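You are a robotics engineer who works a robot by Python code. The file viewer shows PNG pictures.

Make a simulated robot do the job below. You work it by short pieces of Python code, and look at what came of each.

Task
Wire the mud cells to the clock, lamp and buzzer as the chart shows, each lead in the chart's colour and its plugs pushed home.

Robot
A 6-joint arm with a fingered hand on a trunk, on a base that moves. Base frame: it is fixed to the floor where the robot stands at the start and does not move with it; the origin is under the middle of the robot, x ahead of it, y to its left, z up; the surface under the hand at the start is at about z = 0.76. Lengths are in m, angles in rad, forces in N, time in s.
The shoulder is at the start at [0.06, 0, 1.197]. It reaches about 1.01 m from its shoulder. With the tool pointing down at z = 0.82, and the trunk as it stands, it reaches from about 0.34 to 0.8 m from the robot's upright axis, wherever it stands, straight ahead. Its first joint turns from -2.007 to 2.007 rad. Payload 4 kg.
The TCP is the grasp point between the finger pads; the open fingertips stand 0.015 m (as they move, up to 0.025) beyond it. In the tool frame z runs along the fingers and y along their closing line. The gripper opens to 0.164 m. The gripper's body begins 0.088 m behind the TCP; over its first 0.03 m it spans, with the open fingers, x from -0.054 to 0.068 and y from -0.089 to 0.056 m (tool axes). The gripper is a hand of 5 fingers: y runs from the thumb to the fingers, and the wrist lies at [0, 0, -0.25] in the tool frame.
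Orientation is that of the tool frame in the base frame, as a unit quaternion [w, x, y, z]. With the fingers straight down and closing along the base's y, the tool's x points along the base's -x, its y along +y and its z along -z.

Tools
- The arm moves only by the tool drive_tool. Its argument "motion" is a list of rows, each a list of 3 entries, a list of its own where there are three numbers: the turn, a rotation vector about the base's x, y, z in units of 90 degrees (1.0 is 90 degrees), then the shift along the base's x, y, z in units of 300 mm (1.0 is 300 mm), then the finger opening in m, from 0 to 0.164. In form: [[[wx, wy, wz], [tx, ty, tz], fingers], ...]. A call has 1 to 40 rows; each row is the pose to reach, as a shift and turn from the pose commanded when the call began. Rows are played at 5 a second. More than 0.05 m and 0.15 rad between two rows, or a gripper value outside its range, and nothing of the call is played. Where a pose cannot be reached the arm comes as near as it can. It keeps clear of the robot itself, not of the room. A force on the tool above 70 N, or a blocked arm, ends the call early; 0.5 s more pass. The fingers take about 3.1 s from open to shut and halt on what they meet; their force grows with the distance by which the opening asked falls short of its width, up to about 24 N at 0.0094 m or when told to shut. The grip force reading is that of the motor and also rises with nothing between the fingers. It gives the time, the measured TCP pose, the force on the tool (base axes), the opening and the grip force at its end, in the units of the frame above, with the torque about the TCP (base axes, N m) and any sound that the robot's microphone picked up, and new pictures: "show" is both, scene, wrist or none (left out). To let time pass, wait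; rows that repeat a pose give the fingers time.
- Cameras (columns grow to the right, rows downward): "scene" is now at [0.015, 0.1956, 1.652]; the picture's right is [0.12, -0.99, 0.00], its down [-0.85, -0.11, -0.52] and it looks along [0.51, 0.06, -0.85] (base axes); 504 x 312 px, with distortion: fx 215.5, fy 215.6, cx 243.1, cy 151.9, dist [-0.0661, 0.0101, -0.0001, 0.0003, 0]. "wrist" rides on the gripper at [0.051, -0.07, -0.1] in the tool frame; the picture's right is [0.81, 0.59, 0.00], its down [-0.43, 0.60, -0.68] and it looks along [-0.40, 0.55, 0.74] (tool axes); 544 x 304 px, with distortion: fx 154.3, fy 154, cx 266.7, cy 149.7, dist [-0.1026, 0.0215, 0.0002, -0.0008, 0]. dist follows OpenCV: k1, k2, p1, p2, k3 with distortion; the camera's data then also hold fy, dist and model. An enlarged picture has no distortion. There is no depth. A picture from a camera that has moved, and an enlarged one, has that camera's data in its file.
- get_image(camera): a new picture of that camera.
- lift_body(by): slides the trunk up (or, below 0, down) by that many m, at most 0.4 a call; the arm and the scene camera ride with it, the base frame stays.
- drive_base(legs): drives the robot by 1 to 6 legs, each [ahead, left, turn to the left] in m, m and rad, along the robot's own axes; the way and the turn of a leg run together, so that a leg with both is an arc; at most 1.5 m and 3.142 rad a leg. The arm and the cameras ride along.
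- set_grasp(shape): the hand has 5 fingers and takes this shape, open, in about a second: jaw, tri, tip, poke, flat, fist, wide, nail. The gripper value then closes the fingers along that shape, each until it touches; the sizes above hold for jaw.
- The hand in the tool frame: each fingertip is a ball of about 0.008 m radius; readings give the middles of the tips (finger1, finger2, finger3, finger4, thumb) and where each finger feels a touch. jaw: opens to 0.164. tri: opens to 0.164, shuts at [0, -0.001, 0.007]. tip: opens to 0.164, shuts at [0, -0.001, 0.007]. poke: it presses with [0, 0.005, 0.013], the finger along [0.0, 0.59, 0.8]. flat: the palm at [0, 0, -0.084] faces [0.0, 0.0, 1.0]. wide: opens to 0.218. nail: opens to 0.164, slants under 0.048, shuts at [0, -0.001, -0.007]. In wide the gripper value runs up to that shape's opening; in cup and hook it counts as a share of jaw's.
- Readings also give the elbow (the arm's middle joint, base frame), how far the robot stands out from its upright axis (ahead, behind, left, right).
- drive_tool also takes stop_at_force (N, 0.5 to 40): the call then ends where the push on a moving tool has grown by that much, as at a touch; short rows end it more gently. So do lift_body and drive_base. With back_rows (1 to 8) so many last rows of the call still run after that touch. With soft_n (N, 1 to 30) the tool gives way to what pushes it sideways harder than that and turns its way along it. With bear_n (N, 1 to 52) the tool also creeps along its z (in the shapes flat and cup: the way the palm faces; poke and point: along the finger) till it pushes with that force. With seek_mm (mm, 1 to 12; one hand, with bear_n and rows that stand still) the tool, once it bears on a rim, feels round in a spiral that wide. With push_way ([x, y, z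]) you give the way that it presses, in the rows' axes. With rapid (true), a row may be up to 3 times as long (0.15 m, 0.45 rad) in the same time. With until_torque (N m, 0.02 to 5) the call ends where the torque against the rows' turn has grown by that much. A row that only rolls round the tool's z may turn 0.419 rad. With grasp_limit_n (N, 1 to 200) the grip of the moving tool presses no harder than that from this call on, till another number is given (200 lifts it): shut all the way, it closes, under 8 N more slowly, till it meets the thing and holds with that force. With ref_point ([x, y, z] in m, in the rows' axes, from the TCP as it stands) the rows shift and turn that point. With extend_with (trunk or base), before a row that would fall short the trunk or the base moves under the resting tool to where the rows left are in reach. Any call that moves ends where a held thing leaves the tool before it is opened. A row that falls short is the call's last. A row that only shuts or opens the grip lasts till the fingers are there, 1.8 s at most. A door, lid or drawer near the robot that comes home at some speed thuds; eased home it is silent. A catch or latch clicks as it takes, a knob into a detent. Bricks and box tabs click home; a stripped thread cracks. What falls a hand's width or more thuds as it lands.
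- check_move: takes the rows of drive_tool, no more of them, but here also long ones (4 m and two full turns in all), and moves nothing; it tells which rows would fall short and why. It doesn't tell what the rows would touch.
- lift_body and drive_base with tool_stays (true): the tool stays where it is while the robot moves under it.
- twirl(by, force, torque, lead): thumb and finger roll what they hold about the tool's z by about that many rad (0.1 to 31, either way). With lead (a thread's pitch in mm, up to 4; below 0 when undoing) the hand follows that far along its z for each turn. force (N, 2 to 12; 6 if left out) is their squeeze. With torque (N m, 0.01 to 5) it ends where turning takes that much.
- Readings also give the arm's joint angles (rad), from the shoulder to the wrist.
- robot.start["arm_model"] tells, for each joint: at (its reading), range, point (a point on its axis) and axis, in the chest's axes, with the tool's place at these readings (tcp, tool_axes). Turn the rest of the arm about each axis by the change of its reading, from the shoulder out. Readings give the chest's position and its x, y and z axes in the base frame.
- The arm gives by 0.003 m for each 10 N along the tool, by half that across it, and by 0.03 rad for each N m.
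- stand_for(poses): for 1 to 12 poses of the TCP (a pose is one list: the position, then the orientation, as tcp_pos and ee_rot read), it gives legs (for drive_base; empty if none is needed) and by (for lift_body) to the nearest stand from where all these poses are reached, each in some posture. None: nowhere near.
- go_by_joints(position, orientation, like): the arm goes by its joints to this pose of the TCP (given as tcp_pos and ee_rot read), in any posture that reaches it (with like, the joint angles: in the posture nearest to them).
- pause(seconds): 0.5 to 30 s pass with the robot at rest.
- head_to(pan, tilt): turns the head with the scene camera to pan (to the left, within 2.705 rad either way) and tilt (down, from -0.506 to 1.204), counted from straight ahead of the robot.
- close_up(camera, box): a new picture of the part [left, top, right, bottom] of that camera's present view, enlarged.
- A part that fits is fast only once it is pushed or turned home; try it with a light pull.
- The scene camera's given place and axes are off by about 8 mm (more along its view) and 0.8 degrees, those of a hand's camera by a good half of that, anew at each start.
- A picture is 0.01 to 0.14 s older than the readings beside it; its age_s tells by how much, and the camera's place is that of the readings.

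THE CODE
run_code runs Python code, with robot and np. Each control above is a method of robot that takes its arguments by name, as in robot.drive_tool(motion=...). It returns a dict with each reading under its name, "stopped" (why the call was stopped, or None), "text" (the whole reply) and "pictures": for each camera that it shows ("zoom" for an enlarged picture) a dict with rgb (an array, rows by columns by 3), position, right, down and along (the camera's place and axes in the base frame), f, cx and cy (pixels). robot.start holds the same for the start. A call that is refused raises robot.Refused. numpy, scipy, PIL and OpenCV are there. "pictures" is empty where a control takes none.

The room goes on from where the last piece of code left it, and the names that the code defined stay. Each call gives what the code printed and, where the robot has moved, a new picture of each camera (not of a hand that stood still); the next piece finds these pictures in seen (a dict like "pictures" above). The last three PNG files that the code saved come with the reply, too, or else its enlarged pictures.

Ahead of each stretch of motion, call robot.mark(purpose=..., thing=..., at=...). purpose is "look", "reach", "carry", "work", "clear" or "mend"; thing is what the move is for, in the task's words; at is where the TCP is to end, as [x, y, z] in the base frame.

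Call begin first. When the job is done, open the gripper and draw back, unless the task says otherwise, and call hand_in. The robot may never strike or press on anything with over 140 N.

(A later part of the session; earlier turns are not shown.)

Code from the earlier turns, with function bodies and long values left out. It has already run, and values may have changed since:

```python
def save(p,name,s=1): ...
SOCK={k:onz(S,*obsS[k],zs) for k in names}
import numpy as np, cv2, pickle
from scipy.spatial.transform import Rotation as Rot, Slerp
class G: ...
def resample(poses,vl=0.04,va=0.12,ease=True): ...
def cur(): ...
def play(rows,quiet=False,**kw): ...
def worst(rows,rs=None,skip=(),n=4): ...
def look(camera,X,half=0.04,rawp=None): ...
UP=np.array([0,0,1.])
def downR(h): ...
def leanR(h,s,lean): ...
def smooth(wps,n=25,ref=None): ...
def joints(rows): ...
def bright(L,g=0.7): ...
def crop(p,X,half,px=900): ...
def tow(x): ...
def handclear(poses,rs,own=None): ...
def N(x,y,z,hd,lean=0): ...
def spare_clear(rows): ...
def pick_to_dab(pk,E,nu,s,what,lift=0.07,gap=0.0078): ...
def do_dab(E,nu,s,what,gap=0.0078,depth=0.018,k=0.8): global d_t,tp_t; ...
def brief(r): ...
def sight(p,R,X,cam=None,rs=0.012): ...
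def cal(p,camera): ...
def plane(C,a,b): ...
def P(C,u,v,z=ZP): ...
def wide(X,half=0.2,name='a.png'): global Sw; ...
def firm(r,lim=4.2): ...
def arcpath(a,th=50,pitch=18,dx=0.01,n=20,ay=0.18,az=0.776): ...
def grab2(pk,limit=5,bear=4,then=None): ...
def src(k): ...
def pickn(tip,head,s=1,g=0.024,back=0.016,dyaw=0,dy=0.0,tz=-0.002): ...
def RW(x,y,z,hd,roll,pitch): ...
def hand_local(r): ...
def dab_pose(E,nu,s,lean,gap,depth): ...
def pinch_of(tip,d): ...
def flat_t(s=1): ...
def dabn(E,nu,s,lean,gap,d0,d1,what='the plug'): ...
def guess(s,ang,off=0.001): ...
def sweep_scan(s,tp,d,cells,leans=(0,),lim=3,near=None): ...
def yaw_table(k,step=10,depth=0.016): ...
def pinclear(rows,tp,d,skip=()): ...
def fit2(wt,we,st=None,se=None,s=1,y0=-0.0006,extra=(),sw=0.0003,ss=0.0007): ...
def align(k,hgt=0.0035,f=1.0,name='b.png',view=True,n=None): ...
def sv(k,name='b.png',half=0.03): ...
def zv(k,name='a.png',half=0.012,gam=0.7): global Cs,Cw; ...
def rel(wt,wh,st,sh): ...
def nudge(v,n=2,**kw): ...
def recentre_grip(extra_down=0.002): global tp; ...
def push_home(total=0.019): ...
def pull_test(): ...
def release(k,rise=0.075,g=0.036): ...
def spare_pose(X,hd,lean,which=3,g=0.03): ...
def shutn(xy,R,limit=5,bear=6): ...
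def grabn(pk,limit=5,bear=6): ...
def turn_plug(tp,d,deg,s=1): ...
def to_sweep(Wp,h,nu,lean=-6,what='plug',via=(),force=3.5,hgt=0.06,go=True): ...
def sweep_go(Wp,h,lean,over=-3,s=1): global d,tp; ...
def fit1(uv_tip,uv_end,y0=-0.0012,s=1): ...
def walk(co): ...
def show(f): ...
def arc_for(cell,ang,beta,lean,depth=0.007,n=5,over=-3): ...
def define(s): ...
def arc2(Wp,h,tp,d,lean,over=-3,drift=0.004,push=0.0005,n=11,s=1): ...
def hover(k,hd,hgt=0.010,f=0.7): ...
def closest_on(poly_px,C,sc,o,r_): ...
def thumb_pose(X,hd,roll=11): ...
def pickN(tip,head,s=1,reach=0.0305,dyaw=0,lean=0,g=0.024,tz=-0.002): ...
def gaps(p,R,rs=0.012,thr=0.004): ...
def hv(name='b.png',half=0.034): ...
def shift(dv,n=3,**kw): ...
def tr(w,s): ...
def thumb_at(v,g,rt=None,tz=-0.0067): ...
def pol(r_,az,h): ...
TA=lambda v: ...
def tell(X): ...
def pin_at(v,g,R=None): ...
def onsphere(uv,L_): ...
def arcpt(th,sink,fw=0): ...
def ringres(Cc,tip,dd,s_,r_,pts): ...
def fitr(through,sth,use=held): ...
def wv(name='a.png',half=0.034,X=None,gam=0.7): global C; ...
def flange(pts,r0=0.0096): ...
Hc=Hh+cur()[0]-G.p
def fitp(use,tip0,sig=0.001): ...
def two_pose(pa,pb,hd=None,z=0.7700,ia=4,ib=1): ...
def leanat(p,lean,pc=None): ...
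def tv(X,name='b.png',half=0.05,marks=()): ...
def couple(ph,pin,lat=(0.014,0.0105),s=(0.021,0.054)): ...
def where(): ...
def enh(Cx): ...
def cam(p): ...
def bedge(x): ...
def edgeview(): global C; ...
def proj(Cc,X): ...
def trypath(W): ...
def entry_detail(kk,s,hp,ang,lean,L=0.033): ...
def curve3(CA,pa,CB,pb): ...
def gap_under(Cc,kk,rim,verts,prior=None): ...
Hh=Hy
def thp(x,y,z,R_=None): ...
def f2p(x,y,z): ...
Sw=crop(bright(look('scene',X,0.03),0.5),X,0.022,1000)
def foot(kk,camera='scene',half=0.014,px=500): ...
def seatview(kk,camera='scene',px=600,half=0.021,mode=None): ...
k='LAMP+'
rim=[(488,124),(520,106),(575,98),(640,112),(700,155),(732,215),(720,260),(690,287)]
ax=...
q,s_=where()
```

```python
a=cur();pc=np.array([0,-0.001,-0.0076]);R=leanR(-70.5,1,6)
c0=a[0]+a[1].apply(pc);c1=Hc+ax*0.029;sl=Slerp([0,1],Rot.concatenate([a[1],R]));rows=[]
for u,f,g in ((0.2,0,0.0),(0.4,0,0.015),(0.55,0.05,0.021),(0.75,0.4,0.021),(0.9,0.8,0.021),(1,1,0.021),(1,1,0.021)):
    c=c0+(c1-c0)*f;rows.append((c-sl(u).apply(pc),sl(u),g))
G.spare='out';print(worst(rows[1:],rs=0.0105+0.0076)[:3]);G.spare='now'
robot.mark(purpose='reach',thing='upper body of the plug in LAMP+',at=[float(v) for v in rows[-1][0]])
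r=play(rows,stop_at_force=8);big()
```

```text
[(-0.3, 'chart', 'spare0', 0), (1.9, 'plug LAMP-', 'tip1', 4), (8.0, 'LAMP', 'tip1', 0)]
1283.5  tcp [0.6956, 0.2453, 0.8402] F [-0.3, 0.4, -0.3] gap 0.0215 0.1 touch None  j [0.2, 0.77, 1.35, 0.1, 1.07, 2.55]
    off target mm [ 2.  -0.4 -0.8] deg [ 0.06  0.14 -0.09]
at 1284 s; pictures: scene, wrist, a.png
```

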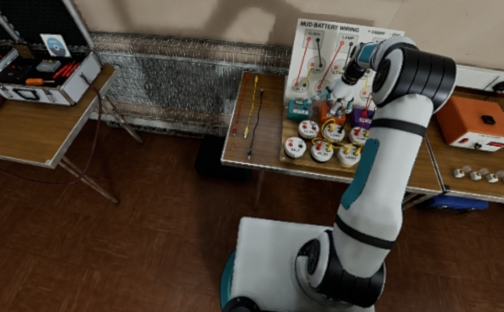

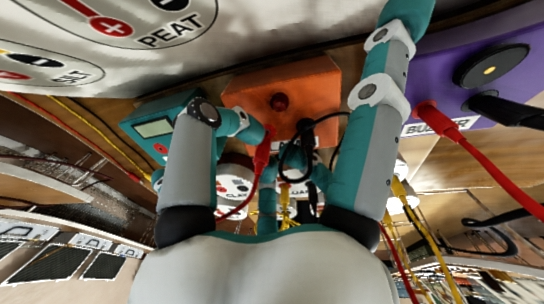

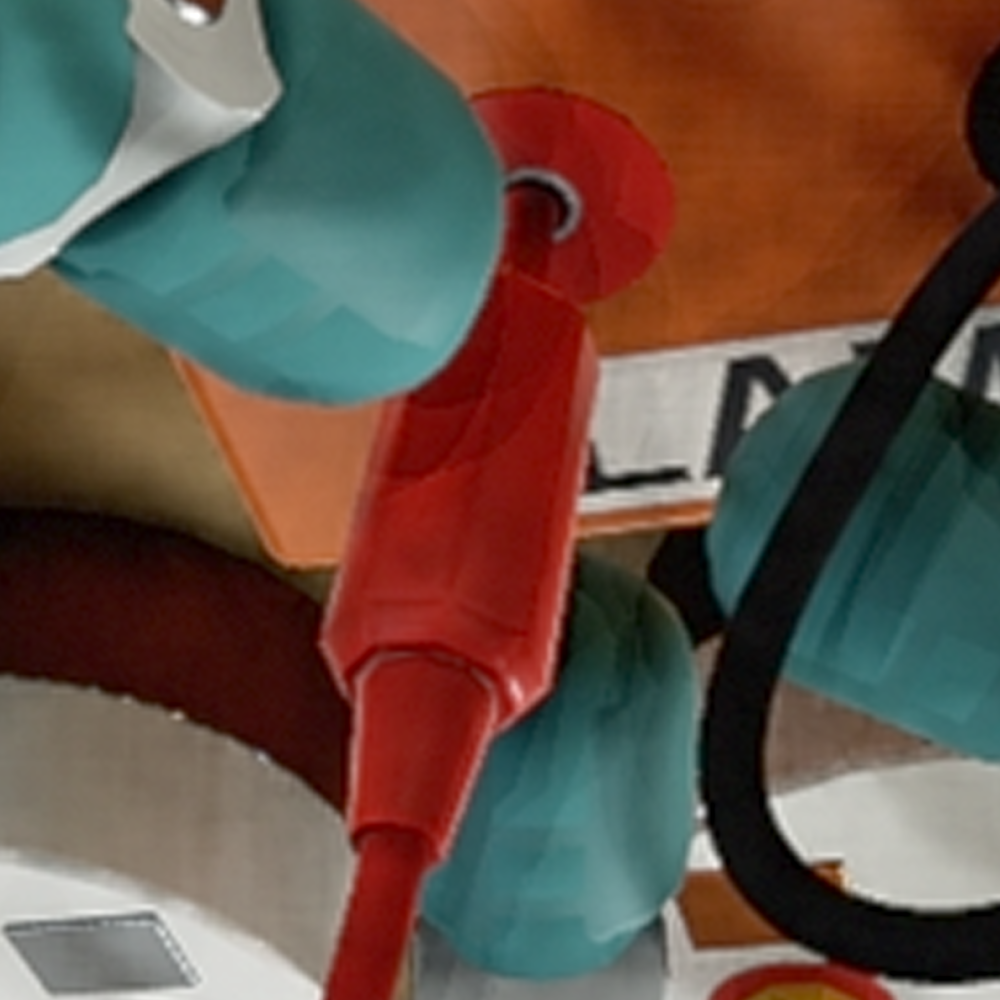

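```python
rim=[(472,97),(530,86),(590,98),(645,140),(673,200),(662,250),(625,287),(595,301)]
rings={'bot':[(505,268),(580,305),(597,365)],'sh':[(325,635),(362,602),(450,605),(530,640)],'bb':[(353,680),(385,655),(440,657),(485,685),(498,715)],'be':[(353,835),(385,824),(425,838),(443,862)]}
pa_,ax=fitH(rings,rim=rim,depth=0.007);q,s_=where();print(((tow(q)-Hh)*1000).round(1))
```

```text
hole [ 3.2 -0.7 -0. ] [-0.1  0.1  0.2 -0.1 -0.1  0.   0.   0.1]
depth 6.8 lean 7.2 toward 135.0 axis [-0.089  0.09   0.992] rms 0.45
axis at the tips (tool) [-6.3 -0.4 -7.8] reach 34.6
[-2.3  2.8 27.6]
at 1284 s; pictures: b.png
```

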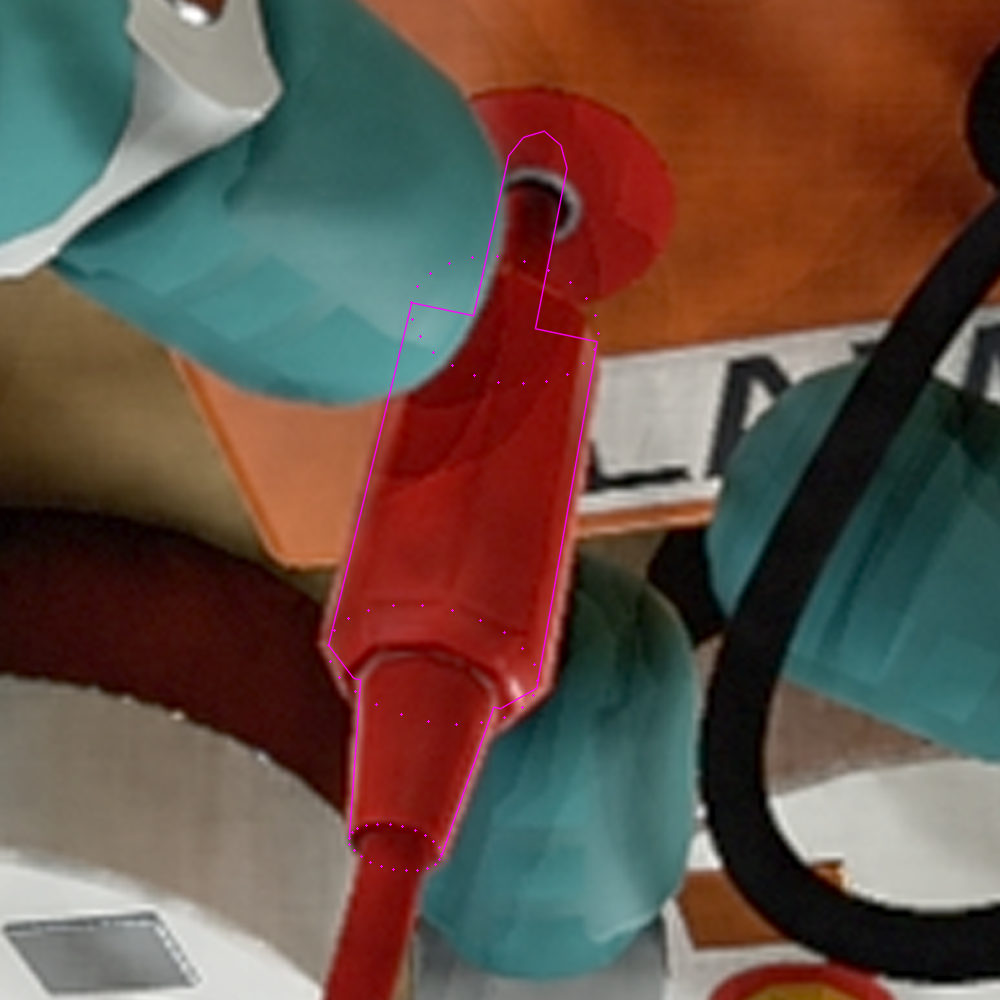

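```python
define('''
def shut_on2(q,dz=0.0,grip=8):
    dv=G.R.apply([q[0],min(q[1]+0.0010,0.002) if q[1]>-0.001 else q[1]+0.001,0])+UP*dz;a=cur()
    c=tow(np.array([0,-0.001,G.tz]))+dv
    p=a[0]+dv;r=play([(p,a[1],a[2]),(p,a[1],0.0),(p,a[1],0.0)],grasp_limit_n=grip)
    t=r.get('touch') or [None]*5
    if not all(t[i] is not None for i in (1,2,4)): print('NOT THREE');return False
    m=np.r_[(Hh-c)[:2],0];print('   to the axis',(m*1000).round(1))
    r=play([(p+m*f-UP*z,a[1],0.0) for f,z in ((0.4,0.0004),(0.8,0.001),(1,0.002),(1,0.003),(1,0.003))],stop_at_force=8)
    t=r.get('touch') or [None]*5
    return all(t[i] is not None for i in (1,2,4))
def finish2(dz=0.0,lean=0):
    q,s_=where();dep=(Hh-pa_)@ax
    if np.linalg.norm(q[:2])>0.011 or not 0.031<s_+dz<0.041: print('NOT MOVED');return
    robot.mark(purpose='work',thing='push the plug home in '+k.replace('-','−'),at=[float(v) for v in SOCK[k]+UP*0.01])
    good=shut_on2(q,dz);print('   ',good,G.tips[[1,2,4]].round(4).tolist());r=None
    if good: r=press(0.0207-dep,lean,grip=20,stop=16);print('   heard',r.get('heard'))
    big(0.5);return r
''')
r=finish2(dz=0.002)
```

```text
axis at the tips (tool) [-6.3 -0.4 -7.8] reach 34.6
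1285.0  tcp [0.691, 0.25, 0.8432] F [0.4, 0.1, 0.0] gap 0.0085 5.9 touch [None, [0.0061, 0.0059, -0.0042], [-0.0037, 0.0059, -0.0089], None, [0.0031, -0.0059, -0.0055]]  j [0.19, 0.76, 1.37, 0.1, 1.07, 2.56]
    off target mm [ 0.1 -1.4 -0.4] deg [ 0.06  0.14 -0.09]
   to the axis [ 2.3 -2.8  0. ]
1286.5  tcp [0.6929, 0.2482, 0.8417] F [0.1, 0.4, 2.7] gap 0.0076 7.9 touch [None, [0.0062, 0.0054, -0.0063], [-0.0017, 0.0058, -0.0079], None, [0.002, -0.0058, -0.0039]]  j [0.19, 0.77, 1.36, 0.1, 1.07, 2.56]
    off target mm [-0.3 -0.5  1.1] deg [ 0.06  0.14 -0.09]
    True [[0.0076, 0.0114, -0.008], [-0.0072, 0.0088, -0.0078], [0.0, -0.0107, -0.0066]]
1288.8  tcp [0.6935, 0.2482, 0.8306] F [2.2, 2.2, 8.7] gap 0.0079 20.5 touch [None, [0.0061, 0.0059, -0.0025], [-0.0031, 0.0054, -0.0081], None, [0.0027, -0.006, -0.0033]] HEARD snap j [0.19, 0.78, 1.36, 0.1, 1.05, 2.56]
    off target mm [ 0.3 -0.5  3.9] deg [-0.07 -0.05 -0.1 ]
   tips over the socket [-4.3 16.1 18.6 13.4 16.2] None
   heard snap
at 1289 s; pictures: scene, wrist, a.png
```

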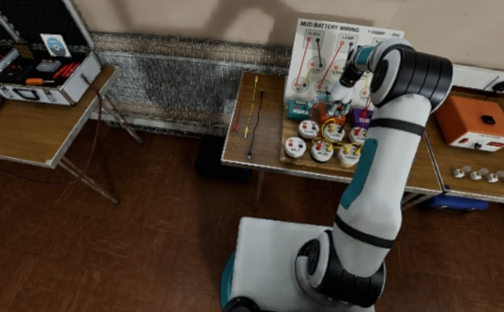

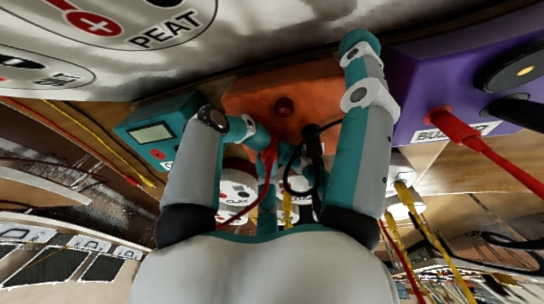

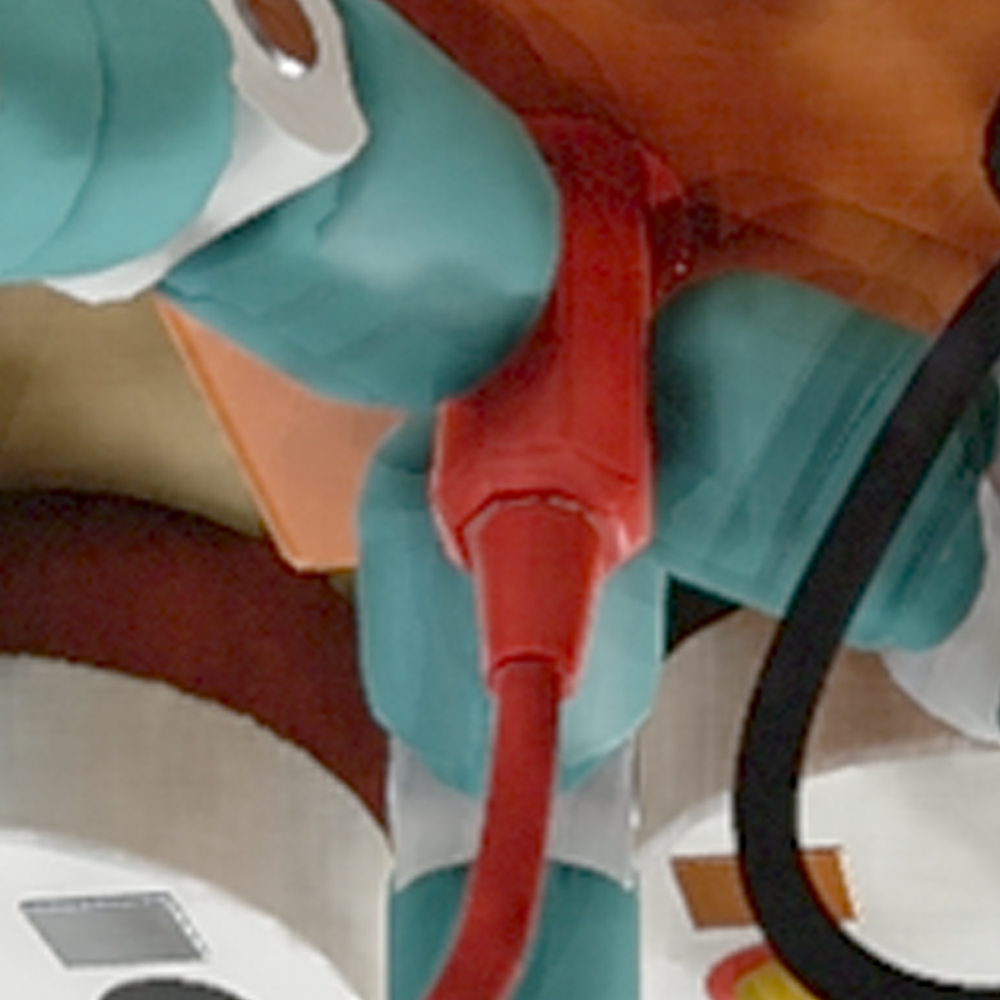

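```python
f=pull3(want=1.0)
r=reseat(0.0085)
print((tow(G.tips)[:,2]-0.821).round(4))
wide([0.63,0.29,0.86],0.15,'c.png')
X=SOCK['LAMP-']+UP*0.04;C3=crop(bright(look('wrist',X,0.06),0.6),X,0.055,1000);save(C3['rgb'],'a.png')
```

```text
pull (up, Fz, rose) [(3.5, 1.4, -0.5), (4.9, 0.6, -1.2), (5.9, -0.1, -1.1), (6.9, 0.4, -0.8), (7.9, -0.3, -1.2)] None
   reseat [-1.7, 3.28, 8.89] None
[-0.0049  0.0152  0.0179  0.0129  0.0156]
at 1294 s; pictures: scene, wrist, c.png, a.png
```

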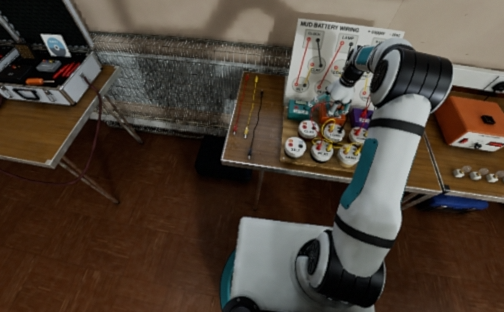

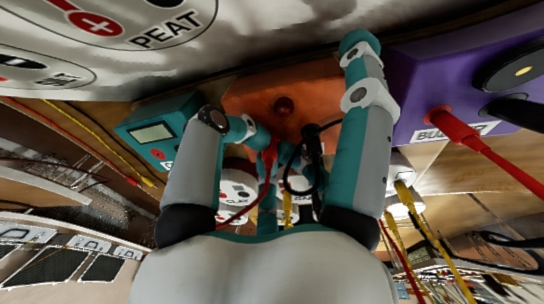

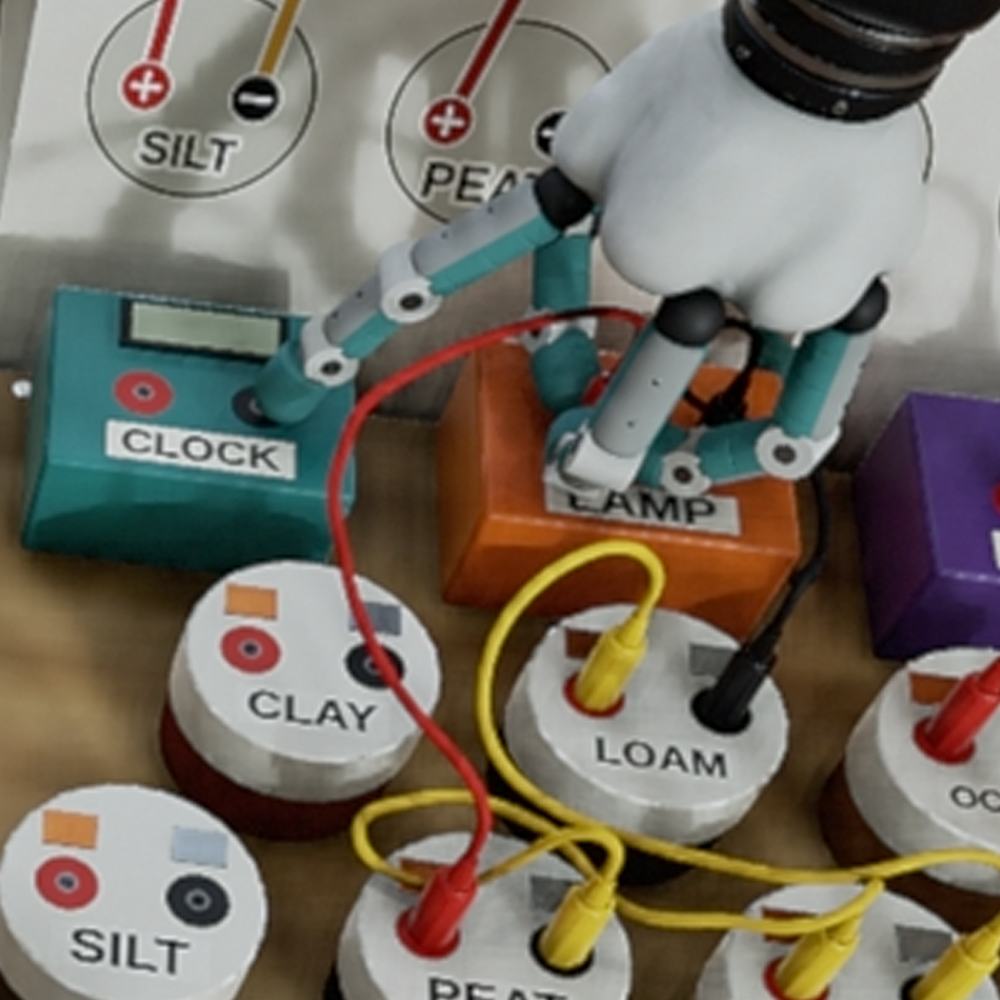

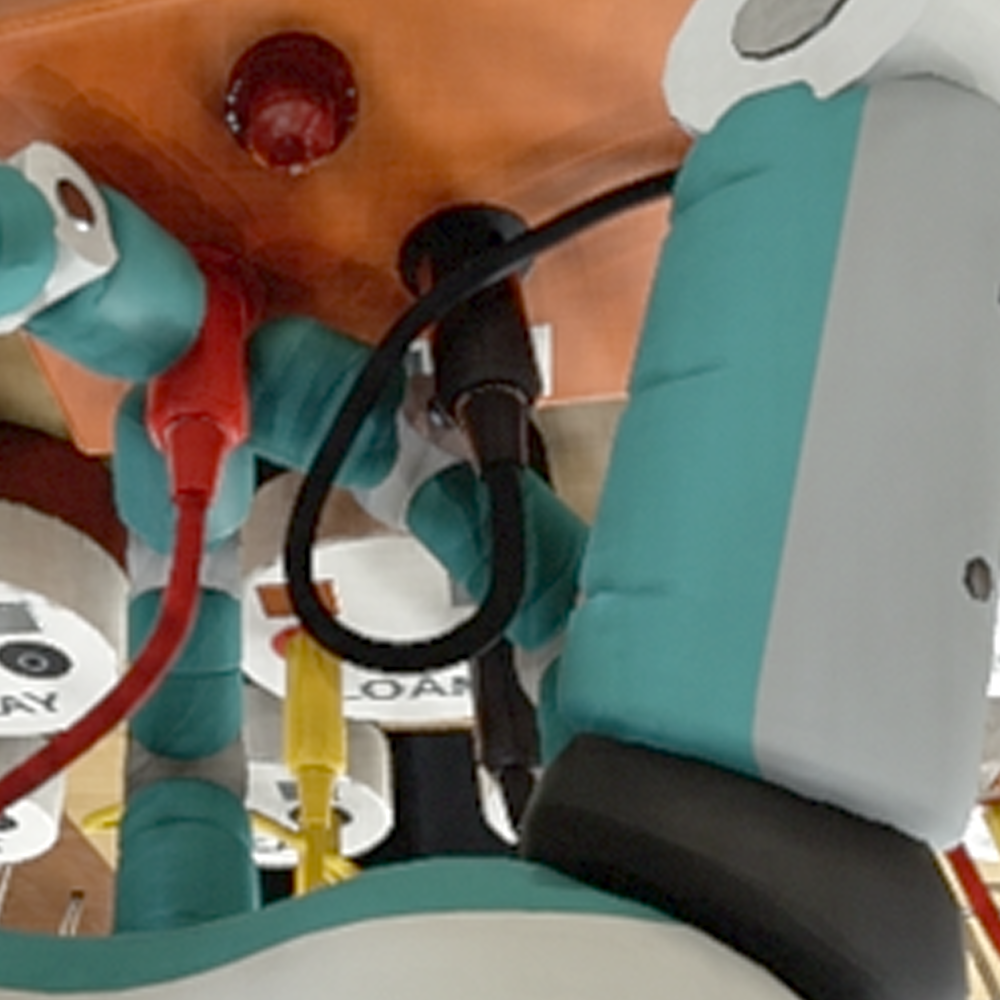

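```python
a=cur();g=0.021
W=[(a[0]+UP*0.003,a[1],g),(a[0]+UP*0.025,a[1],g),(a[0]+np.array([-0.003,0.002,0.06]),leanR(-70.5,1,4),g),(a[0]+np.array([-0.015,0.012,0.105]),downR(-68),g),(np.array([0.655,0.30,0.985]),downR(-62),0.026)]
rows=resample(smooth(W),vl=0.016,va=0.08)
G.spare='out';print(worst(rows[:3],rs=g/2+0.0076)[:4],worst(rows[3:],rs=g/2+0.0076)[:4],joints(rows));G.spare='now'
robot.mark(purpose='clear',thing='plug in LAMP+',at=[float(v) for v in W[-1][0]])
play([(W[0][0],a[1],0.0),W[0]],grasp_limit_n=200,quiet=True)
r=play(rows[:6],stop_at_force=2.0)
if not r['stopped']: r=play(rows[6:])
G.done.append('LAMP+')
wide([0.62,0.36,0.84],0.22,'a.png');SA=Sw
X=np.array([0.60,0.30,0.86]);C3=crop(bright(look('wrist',X,0.13),0.7),X,0.12,1000);save(C3['rgb'],'b.png')
```

```text
[(3.7, 'plug LAMP-', 'fin1', 0), (6.8, 'chart', 'spare0', 0), (13.7, 'LAMP', 'tip1', 0), (18.6, 'LAMPtop', 'tip4', 0)] [(18.2, 'plug LAMP-', 'tip1', 0), (31.8, 'chart', 'spare0', 0), (50.5, 'LAMPtop', 'tip4', 0), (54.8, 'plug LOAM+', 'fin2', 0)] {'err': 0.0, 'step': [0.01, 0.04, 0.02, 0.02, 0.02, 0.01], 'j6': (np.float64(1.06), np.float64(1.2)), 'j7': (np.float64(2.56), np.float64(2.61)), 'end': [0.08, 0.46, 1.48, 0.0, 1.2, 2.58]}
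1298.9  tcp [0.687, 0.2557, 0.9067] F [0.1, -0.4, -0.2] gap 0.0219 0.0 touch None  j [0.16, 0.63, 1.4, 0.04, 1.12, 2.61]
    off target mm [ 2.5  0.3 -0.8] deg [ 0.18  0.17 -0.23]
1301.0  tcp [0.6542, 0.3004, 0.9847] F [-0.9, 0.2, 0.7] gap 0.0261 0.1 touch None  j [0.08, 0.45, 1.49, -0.0, 1.2, 2.57]
    off target mm [-0.8  0.4 -0.3] deg [-0.16 -0.04  0.15]
at 1301 s; pictures: scene, wrist, a.png, b.png
```

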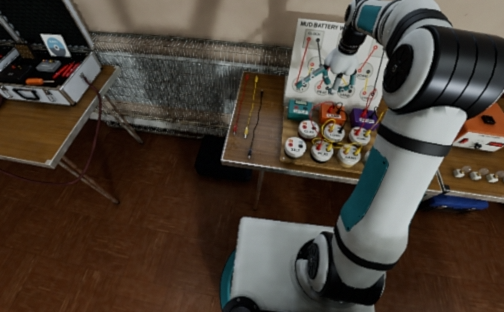

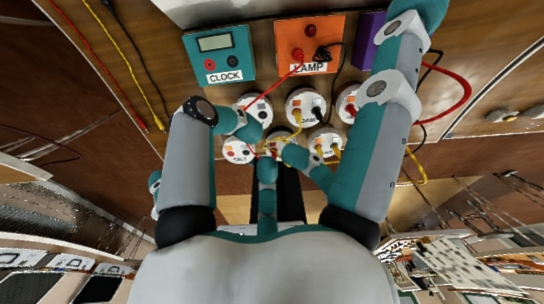

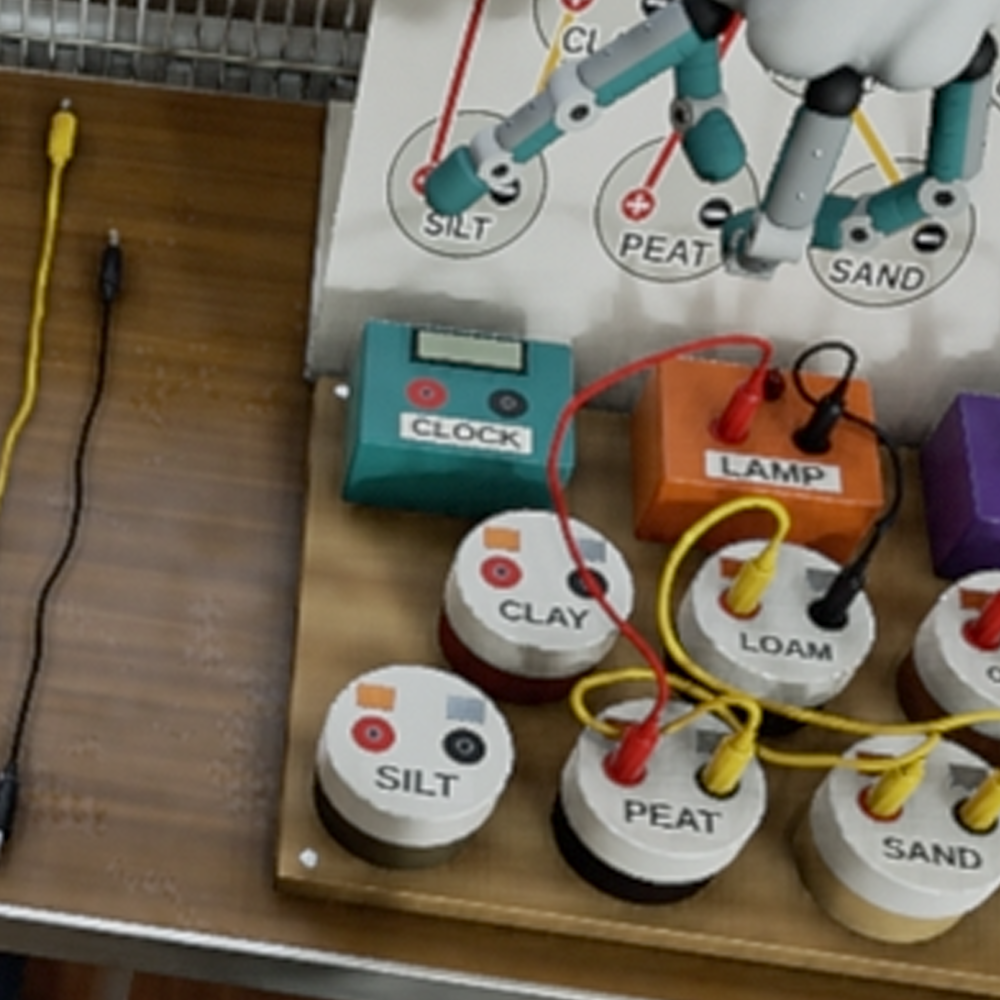

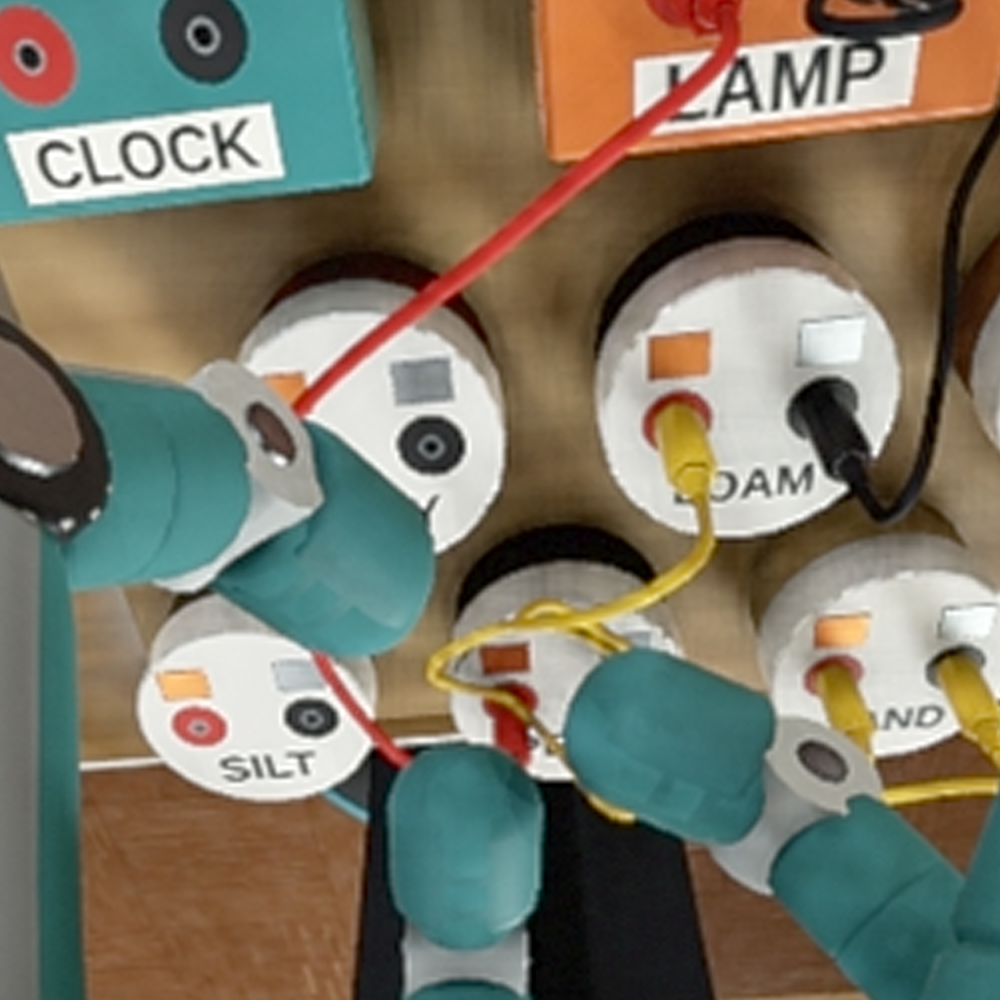

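```python
pa=[(735,40),(700,78),(620,145),(530,217),(440,290),(370,345),(305,405),(322,662),(360,718),(402,760)]
pb=[(768,365),(762,345),(735,341),(680,350),(620,375),(575,402),(557,440),(556,490),(570,545),(592,585),(625,625),(655,660),(664,690),(657,715)]
REDC=curve3(C3,pa,SA,pb)
for x in REDC: print(x)
pa=[(705,520),(700,560),(650,592),(580,618),(500,630),(450,648),(433,672),(470,688),(520,710)]
pb=[(778,540),(783,518),(760,502),(715,515),(680,550),(663,600),(668,645),(700,678),(760,705)]
print()
for x in curve3(C3,pa[:6],SA,pb): print(x)
save(np.hstack([seatview('LAMP+'),seatview('PEAT+'),seatview('PEAT-')]),'a.png')
wide([0.66,0.58,0.77],0.22,'b.png');SB=Sw
```

```text
([0.692, 0.248, 0.867], 0.0)
([0.69, 0.255, 0.879], 0.1)
([0.683, 0.27, 0.885], 0.2)
([0.674, 0.286, 0.889], 0.2)
([0.627, 0.312, 0.794], 0.1)
([0.628, 0.329, 0.826], 0.1)
([0.631, 0.34, 0.861], 0.0)
([0.576, 0.347, 0.884], 0.0)
([0.555, 0.342, 0.883], 0.0)
([0.606, 0.319, 0.951], 0.0)

([0.596, 0.253, 0.873], 0.0)
([0.588, 0.255, 0.877], 0.0)
([0.54, 0.261, 0.824], 0.0)
([0.543, 0.283, 0.836], 0.0)
([0.558, 0.302, 0.859], 2.8)
([0.556, 0.31, 0.864], 8.8)
at 1301 s; pictures: a.png, b.png
```

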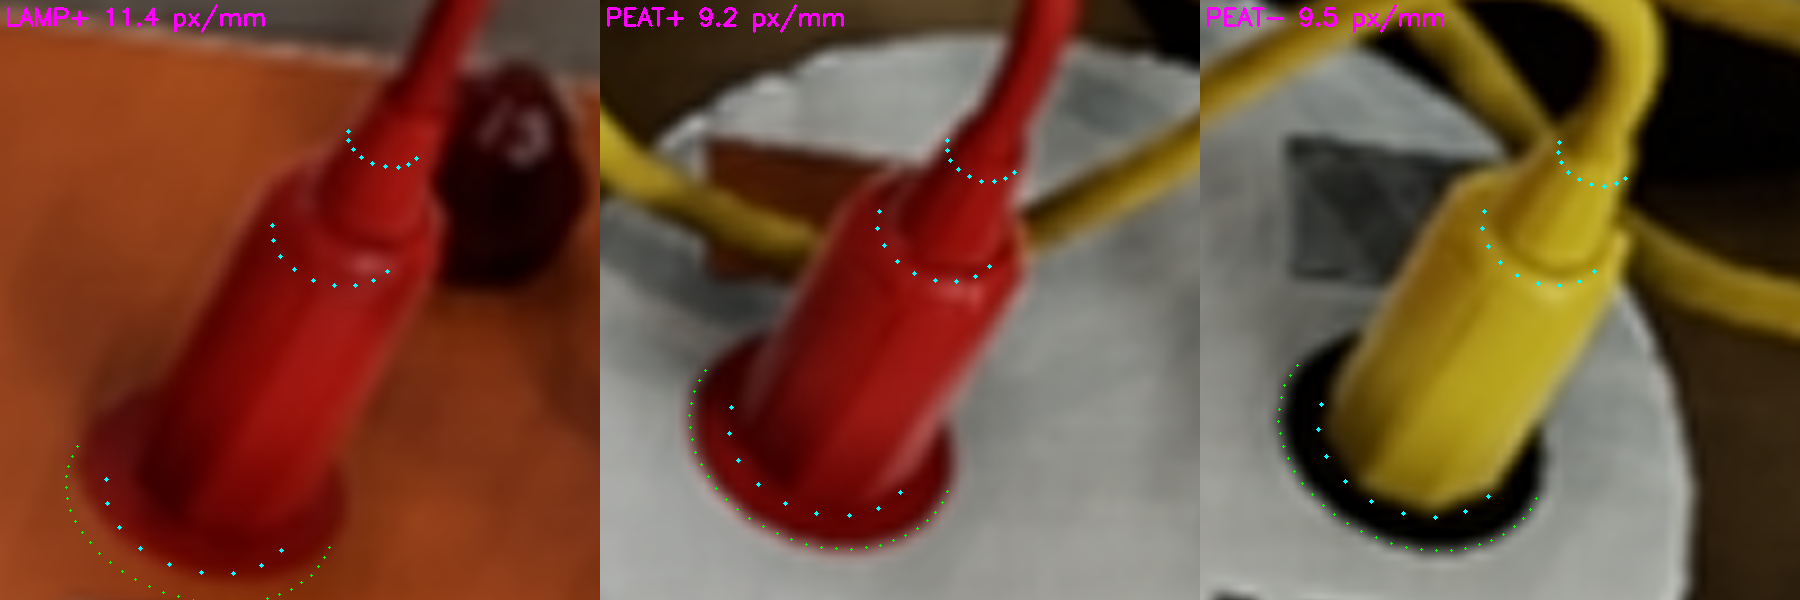

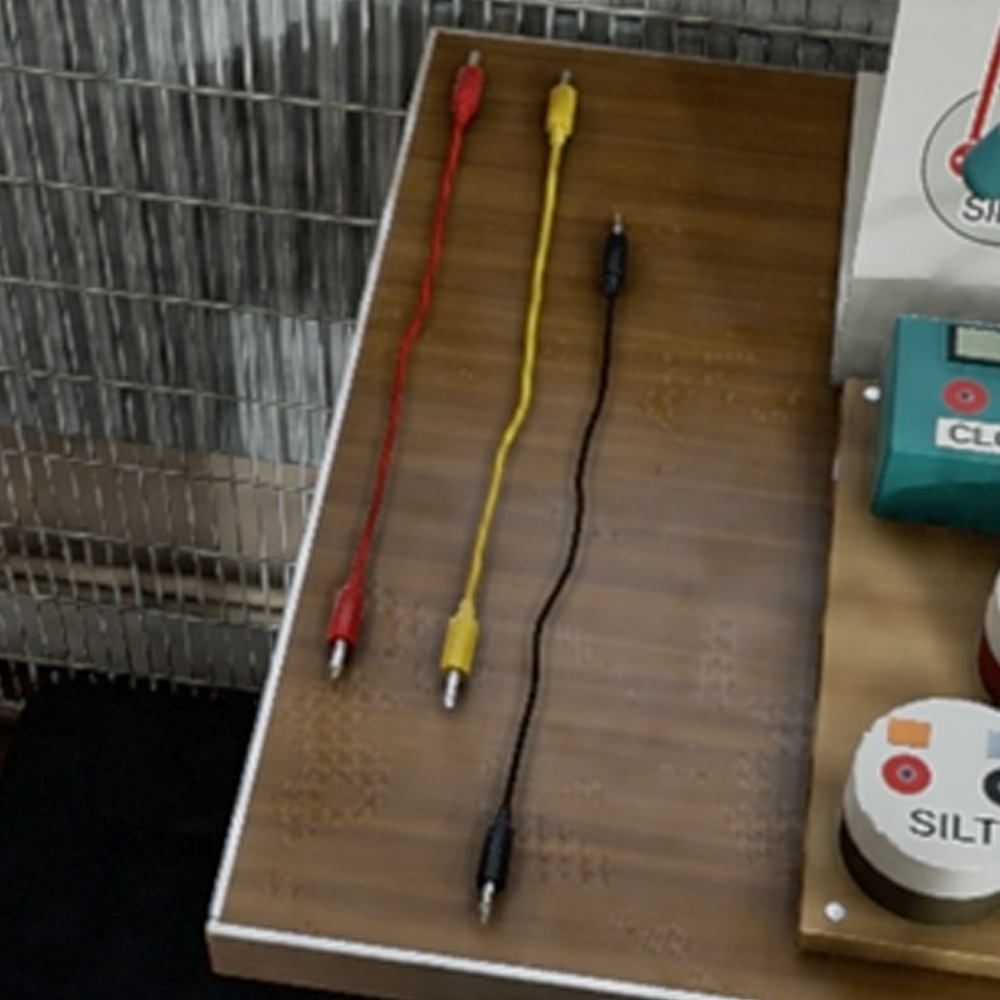

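```python
keep=list(G.done);keepk=k;tips_keep=G.tips.copy()
G.tips=np.array([[0.096,-0.031,0.002],G.tips[1],G.tips[2],[-0.096,-0.031,0.002],G.tips[4]])
def end_ok(kk,hs,lns=(-6,0,6),z=0.017):
    pc=np.array([0,-0.001,G.tz]);G.spare='hard';o=[]
    for h in hs:
        b=max((handclear([(SOCK[kk]+UP*z-leanR(h,1,ln).apply(pc),leanR(h,1,ln),0)],0.012,None)+(ln,) for ln in lns),key=lambda t:min(t[0],5)-abs(t[3])*0.2)
        if b[0]>=1.5: o.append('%d/%+d:%.0f'%(h,b[3],b[0]))
    G.spare='now';print('   end',' '.join(o))
for kk in ('CLOCK-','CLAY-','CLAY+','SILT-','CLOCK+','SILT+'):
    print('=====',kk)
    if kk in ('CLOCK+','SILT+','SILT-'):
        dab_survey('SILT',1,ang=44,need=-2.5,nus=range(0,200,10),leans=(12,15.5,20),dHs=(5,10))
    entry_scan(kk,1,range(-180,180,6),45,15,need=3)
    entry_scan(kk,-1,range(-180,180,6),45,15,need=3)
    end_ok(kk,range(-80,200,6))
    G.done.append(kk)
G.done=keep;G.tips=tips_keep
```

```text
===== CLOCK-
CLOCK- s 1 lean 15 ang 45 | -72: 6(LAMP/spare0) see 0 | 120: 10(pLAMP+/spare3) see -6 | 126: 14(CLOCK/tip1) see 3 | 132: 9(CLAY/spare0) see 5
CLOCK- s -1 lean 15 ang 45 | 
   end -80/-6:8 -74/-6:9 -68/+0:10 -62/+0:8 -56/-6:7 -50/-6:2 22/+6:4 28/+6:6 34/+6:2 40/+6:2 46/+6:6 52/+6:8 58/+0:10 64/+0:10 70/+0:10 76/+0:6 82/+6:8 88/+6:8 94/+6:5 118/+6:8 124/+6:8 130/+6:8 136/+6:8 142/+0:2 148/-6:6 154/-6:3
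===== CLAY-
CLAY- s 1 lean 15 ang 45 | 54: 4(pLOAM+/fin2) see -7 | 60: 8(pLOAM+/fin2) see -8 | 66: 11(pLOAM+/fin2) see -3 | 72: 12(CLAY/tip1) see 1 | 78: 12(CLAY/tip1) see 6 | 84: 12(CLAY/tip1) see 12 | 90: 12(pLOAM-/spare3) see 11
CLAY- s -1 lean 15 ang 45 | -108: 5(LOAM/spare3) see -4 | 84: 9(pLOAM-/spare0) see -7 | 90: 12(CLAY/tip2) see -6 | 96: 12(CLAY/tip2) see -8 | 102: 12(CLAY/tip2) see -5 | 108: 12(pLOAM+/fin1) see 0 | 114: 9(pLOAM+/fin1) see 5 | 120: 5(pLOAM+/fin1) see 10
   end -80/-6:8 -74/+0:8 -68/-6:8 -62/-6:8 -56/-6:8 -50/-6:5 52/+6:5 58/+6:6 64/+6:8 70/+0:8 76/+6:8 82/+6:6 88/+6:6 94/+6:6 142/-6:6 148/+6:4
===== CLAY+
CLAY+ s 1 lean 15 ang 45 | -138: 5(PEAT/spare0) see -8 | -84: 7(LOAM/spare0) see -3 | 90: 4(pCLAY-/tip2) see 14
CLAY+ s -1 lean 15 ang 45 | -48: 5(LOAM/spare3) see -5 | -42: 4(LAMP/spare3) see -3 | 84: 4(pCLAY-/tip1) see -7
   end -80/+0:8 -74/+0:7 -68/-6:4 64/+6:4 70/+6:6 76/+0:4 82/+0:5 88/+6:6 94/+6:6 130/-6:6 136/-6:6 142/-6:6
===== SILT-
SILT s 1 | 20: -2(SILT/fin2 l15 d5) | 30: -2(SILT/fin2 l15 d5) | 40: -2(SILT/fin2 l15 d5) | 50: -2(SILT/fin2 l15 d5) | 60: -2(SILT/fin2 l15 d5) | 70: -2(SILT/fin2 l15 d5) | 80: -2(SILT/fin2 l15 d5) | 90: -2(SILT/fin2 l15 d5) | 100: -2(SILT/fin2 l15 d5) | 110: -2(SILT/fin2 l15 d5) | 120: -2(SILT/fin2 l15 d5) | 130: 0(SILT/fin2 l20 d10) | 140: 0(SILT/fin2 l20 d10) | 150: 0(SILT/fin2 l20 d10) | 160: 0(SILT/fin2 l20 d10) | 170: 0(SILT/fin2 l20 d10) | 180: 0(SILT/fin2 l20 d10) | 190: 0(SILT/fin2 l20 d10)
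SILT- s 1 lean 15 ang 45 | -156: 7(pPEAT+/fin4) see 4 | -78: 3(PEAT/spare0) see -5 | -6: 8(CLAY/spare0) see -4 | 0: 12(SILT/tip1) see -5 | 6: 12(SILT/tip1) see -5 | 12: 10(pPEAT+/fin2) see -7 | 18: 8(pPEAT+/fin2) see -8 | 24: 7(pPEAT+/fin2) see -6 | 30: 5(pPEAT+/fin2) see -6 | 54: 4(pPEAT+/fin2) see -2 | 60: 8(pPEAT+/fin2) see -7 | 66: 11(pPEAT+/fin2) see -6 | 72: 12(SILT/tip1) see -3 | 78: 12(SILT/tip1) see 2 | 84: 12(SILT/tip1) see 7 | 90: 12(pPEAT-/spare3) see 12 | 120: 11(pPEAT-/spare3) see -1 | 126: 12(SILT/tip1) see 7 | 132: 12(SILT/tip1) see 1 | 138: 12(SILT/tip1) see -4 | 144: 12(pPEAT+/fin4) see -6 | 150: 8(pPEAT+/fin4) see -2
SILT- s -1 lean 15 ang 45 | -180: 12(pPEAT+/fin2) see -6 | -174: 7(pPEAT+/fin2) see -1 | -168: 4(pPEAT+/fin2) see 4 | -120: 8(pPEAT+/fin2) see 4 | -114: 12(SILT/tip2) see -1 | -108: 5(PEAT/spare3) see -5 | 36: 10(CLAY/spare3) see -5 | 42: 12(SILT/tip2) see -5 | 48: 12(SILT/tip2) see -6 | 54: 12(SILT/tip2) see -7 | 84: 9(pPEAT-/spare0) see -3 | 90: 12(SILT/tip2) see -2 | 96: 12(SILT/tip2) see -6 | 102: 12(SILT/tip2) see -8 | 108: 12(pPEAT+/fin1) see -4 | 114: 8(pPEAT+/fin1) see 1 | 120: 5(pPEAT+/fin1) see 6 | 168: 12(pCLAY+/spare0) see 0 | 174: 12(SILT/tip2) see -5
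   end -80/-6:8 -74/+0:8 -68/-6:8 -62/-6:6 -56/-6:5 -14/-6:6 -8/+0:5 -2/+0:8 4/+0:8 10/+0:8 16/+0:4 46/+6:5 52/+0:6 58/+0:8 64/+0:8 70/+0:8 76/+6:7 82/+6:6 88/+6:6 94/+6:6 118/+6:6 124/+6:6 130/+6:6 136/+6:8 142/+0:8 148/+6:8 154/+6:6 160/+6:3
===== CLOCK+
SILT s 1 | 20: -2(SILT/fin2 l15 d5) | 30: -2(SILT/fin2 l15 d5) | 40: -2(SILT/fin2 l15 d5) | 50: -2(SILT/fin2 l15 d5) | 60: -2(SILT/fin2 l15 d5) | 70: -2(SILT/fin2 l15 d5) | 80: -2(SILT/fin2 l15 d5) | 90: -2(SILT/fin2 l15 d5) | 100: -2(SILT/fin2 l15 d5)
CLOCK+ s 1 lean 15 ang 45 | 90: 4(pCLOCK-/tip2) see 11 | 96: 6(pCLOCK-/tip2) see 16 | 102: 5(pCLOCK-/tip4) see 8 | 108: 4(pCLOCK-/tip4) see -1
CLOCK+ s -1 lean 15 ang 45 | -108: 5(CLAY/spare3) see 4 | 66: 3(pCLOCK-/tip4) see -3 | 72: 5(pCLOCK-/tip4) see -4 | 78: 6(pCLOCK-/tip4) see -6 | 84: 4(pCLOCK-/tip1) see -8
   end -80/+0:7 -74/+0:6 -68/+0:3 64/+6:4 70/+0:5 76/+0:10 82/+0:10 88/+0:10 94/+0:9 100/+0:8 106/+0:8 112/+0:8 118/+0:10 124/+0:10 130/+0:10 136/+0:6 142/+0:6 148/+0:3
===== SILT+
SILT s 1 | 20: -2(SILT/fin2 l15 d5) | 30: -2(SILT/fin2 l15 d5) | 40: -2(SILT/fin2 l15 d5) | 50: -2(SILT/fin2 l15 d5) | 60: -2(SILT/fin2 l15 d5) | 70: -2(SILT/fin2 l15 d5) | 80: -2(SILT/fin2 l15 d5) | 90: -2(SILT/fin2 l15 d5) | 100: -2(SILT/fin2 l15 d5)
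SILT+ s 1 lean 15 ang 45 | -144: 6(pSILT-/fin4) see -3 | -138: 8(PEAT/spare0) see -8 | -84: 6(CLAY/spare0) see -7 | 90: 4(pSILT-/tip2) see 8
SILT+ s -1 lean 15 ang 45 | -114: 4(pSILT-/fin2) see 2 | -108: 8(pSILT-/fin2) see -3 | -102: 10(PEAT/spare3) see -7 | -48: 5(PEAT/spare3) see -7 | 84: 4(pSILT-/tip1) see -4
   end -80/-6:8 -74/-6:6 -68/-6:4 -8/+0:2 -2/+0:6 4/+0:2 64/+0:4 70/+0:7 76/+0:8 82/+0:5 88/+6:6 94/+6:6 118/+6:6 124/+6:7 130/+0:7 136/+6:8 142/+6:6 148/+6:4
at 1301 s; pictures: none, as the robot has not moved
```

```python
T=P(SB,485,921,0.7665);E_=P(SB,503,815,0.7665);hd=np.degrees(np.arctan2(*(T-E_)[[1,0]]));print(T,E_,np.linalg.norm(T-E_),hd)
for nm,q in (('K far',(619,214)),('Y near',(450,708)),('Y near end',(470,600)),('R near',(333,678)),('R near end',(358,572))): print(nm,P(SB,*q,0.7665).round(4))
k='CLOCK-'
r=approach(T,hd%360,[((0.625,0.355,0.985),-15),((0.585,0.43,0.975),45),((0.54,0.50,0.945),105),((0.50,0.548,0.89),160)],'near plug of the black lead',s=1,reach=0.031,va=0.145)
```

```text
[0.4492 0.5633 0.7665] [0.4989 0.5615 0.7665] 0.049700703211065705 177.92268878115422
K far [0.8511 0.542  0.7665]
Y near [0.5484 0.5888 0.7665]
Y near end [0.6058 0.587  0.7665]
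R near [0.5574 0.6392 0.7665]
R near end [0.6147 0.6367 0.7665]
33 0.0 [0.02, 0.06, 0.03, 0.0, 0.07, 0.13] (np.float64(0.6), np.float64(1.2)) (np.float64(-1.04), np.float64(2.52)) [(16.0, 'table', 'tip1', 32), (65.5, 'SILT', 'fin4', 32), (66.0, 'board', 'fin4', 32), (104.6, 'plug PEAT+', 'spare3', 19)] | at the pick: t/fin1 5.2,t/tip1 0.0,t/fin2 5.2,t/tip2 0.0,t/spare3 2.2,t/fin4 5.2,t/tip4 0.0
1308.1  tcp [0.4802, 0.5635, 0.7764] F [0.0, 0.5, 0.6] gap 0.0261 0.0 touch None  j [-0.49, 0.48, 2.06, 0.0, 0.6, -1.04]
    off target mm [-0.   0.1 -0.8] deg [0.   0.11 0.13]
at 1308 s; pictures: scene, wrist, b.png
```

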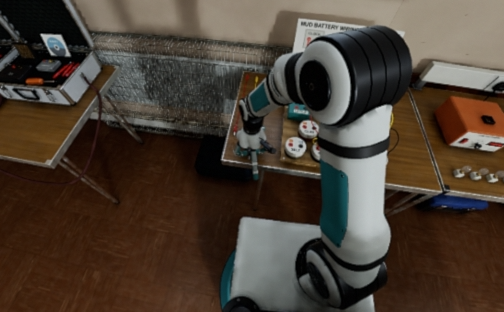

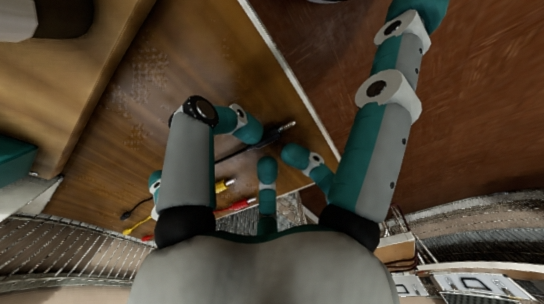

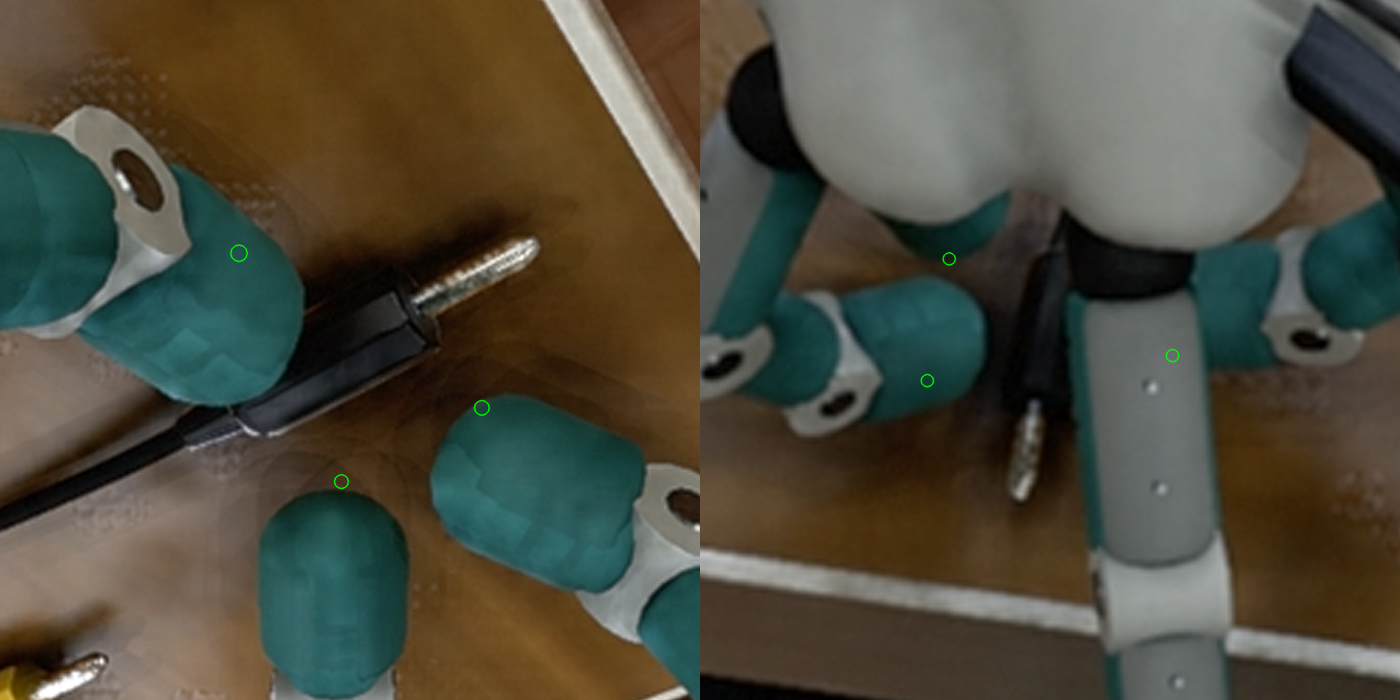

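```python
good=take((540,243),(182,435),(1019,501),None,reach=0.031)
print(good,G.r['finger_gap'],G.r.get('touch'))
wv('a.png',gam=0.5)
```

```text
{'wt': [0.4498, 0.564, 0.7664], 'we': [0.5047, 0.56, 0.7664], 'st': [0.4491, 0.5642, 0.7664]}
tip [0.4497 0.564  0.7664] head 175.8 length 0.0549
   shift [  0.5  -0.6 -15.2] turn -2.3
   pressed [0.7665 0.7673 0.7666] [-0.26, 0.21, 1.45] [None, [0.0118, 0.0166, 0.0], [-0.0118, 0.0169, -0.0006], None, [0.0007, -0.0205, 0.0003]]
   shut 1311.2 gap 0.0103 4.9 z [0.7708 0.7688 0.7688 0.7738 0.7677] [None, [0.0084, 0.009, -0.0019], [-0.007, 0.0079, -0.0017], None, [0.0001, -0.0097, -0.0052]] [-0.05, 0.49, 5.22]
   eased 1313.1 gap 0.013 force 5.3 [[0.0079, 0.0055, -0.0085], [-0.0067, 0.0055, -0.0082], [0.0006, -0.0072, -0.0072]] GOOD
True 0.013 [None, [0.0079, 0.0055, -0.0085], [-0.0067, 0.0055, -0.0082], None, [0.0006, -0.0072, -0.0072]]
at 1313 s; pictures: scene, wrist, a.png
```

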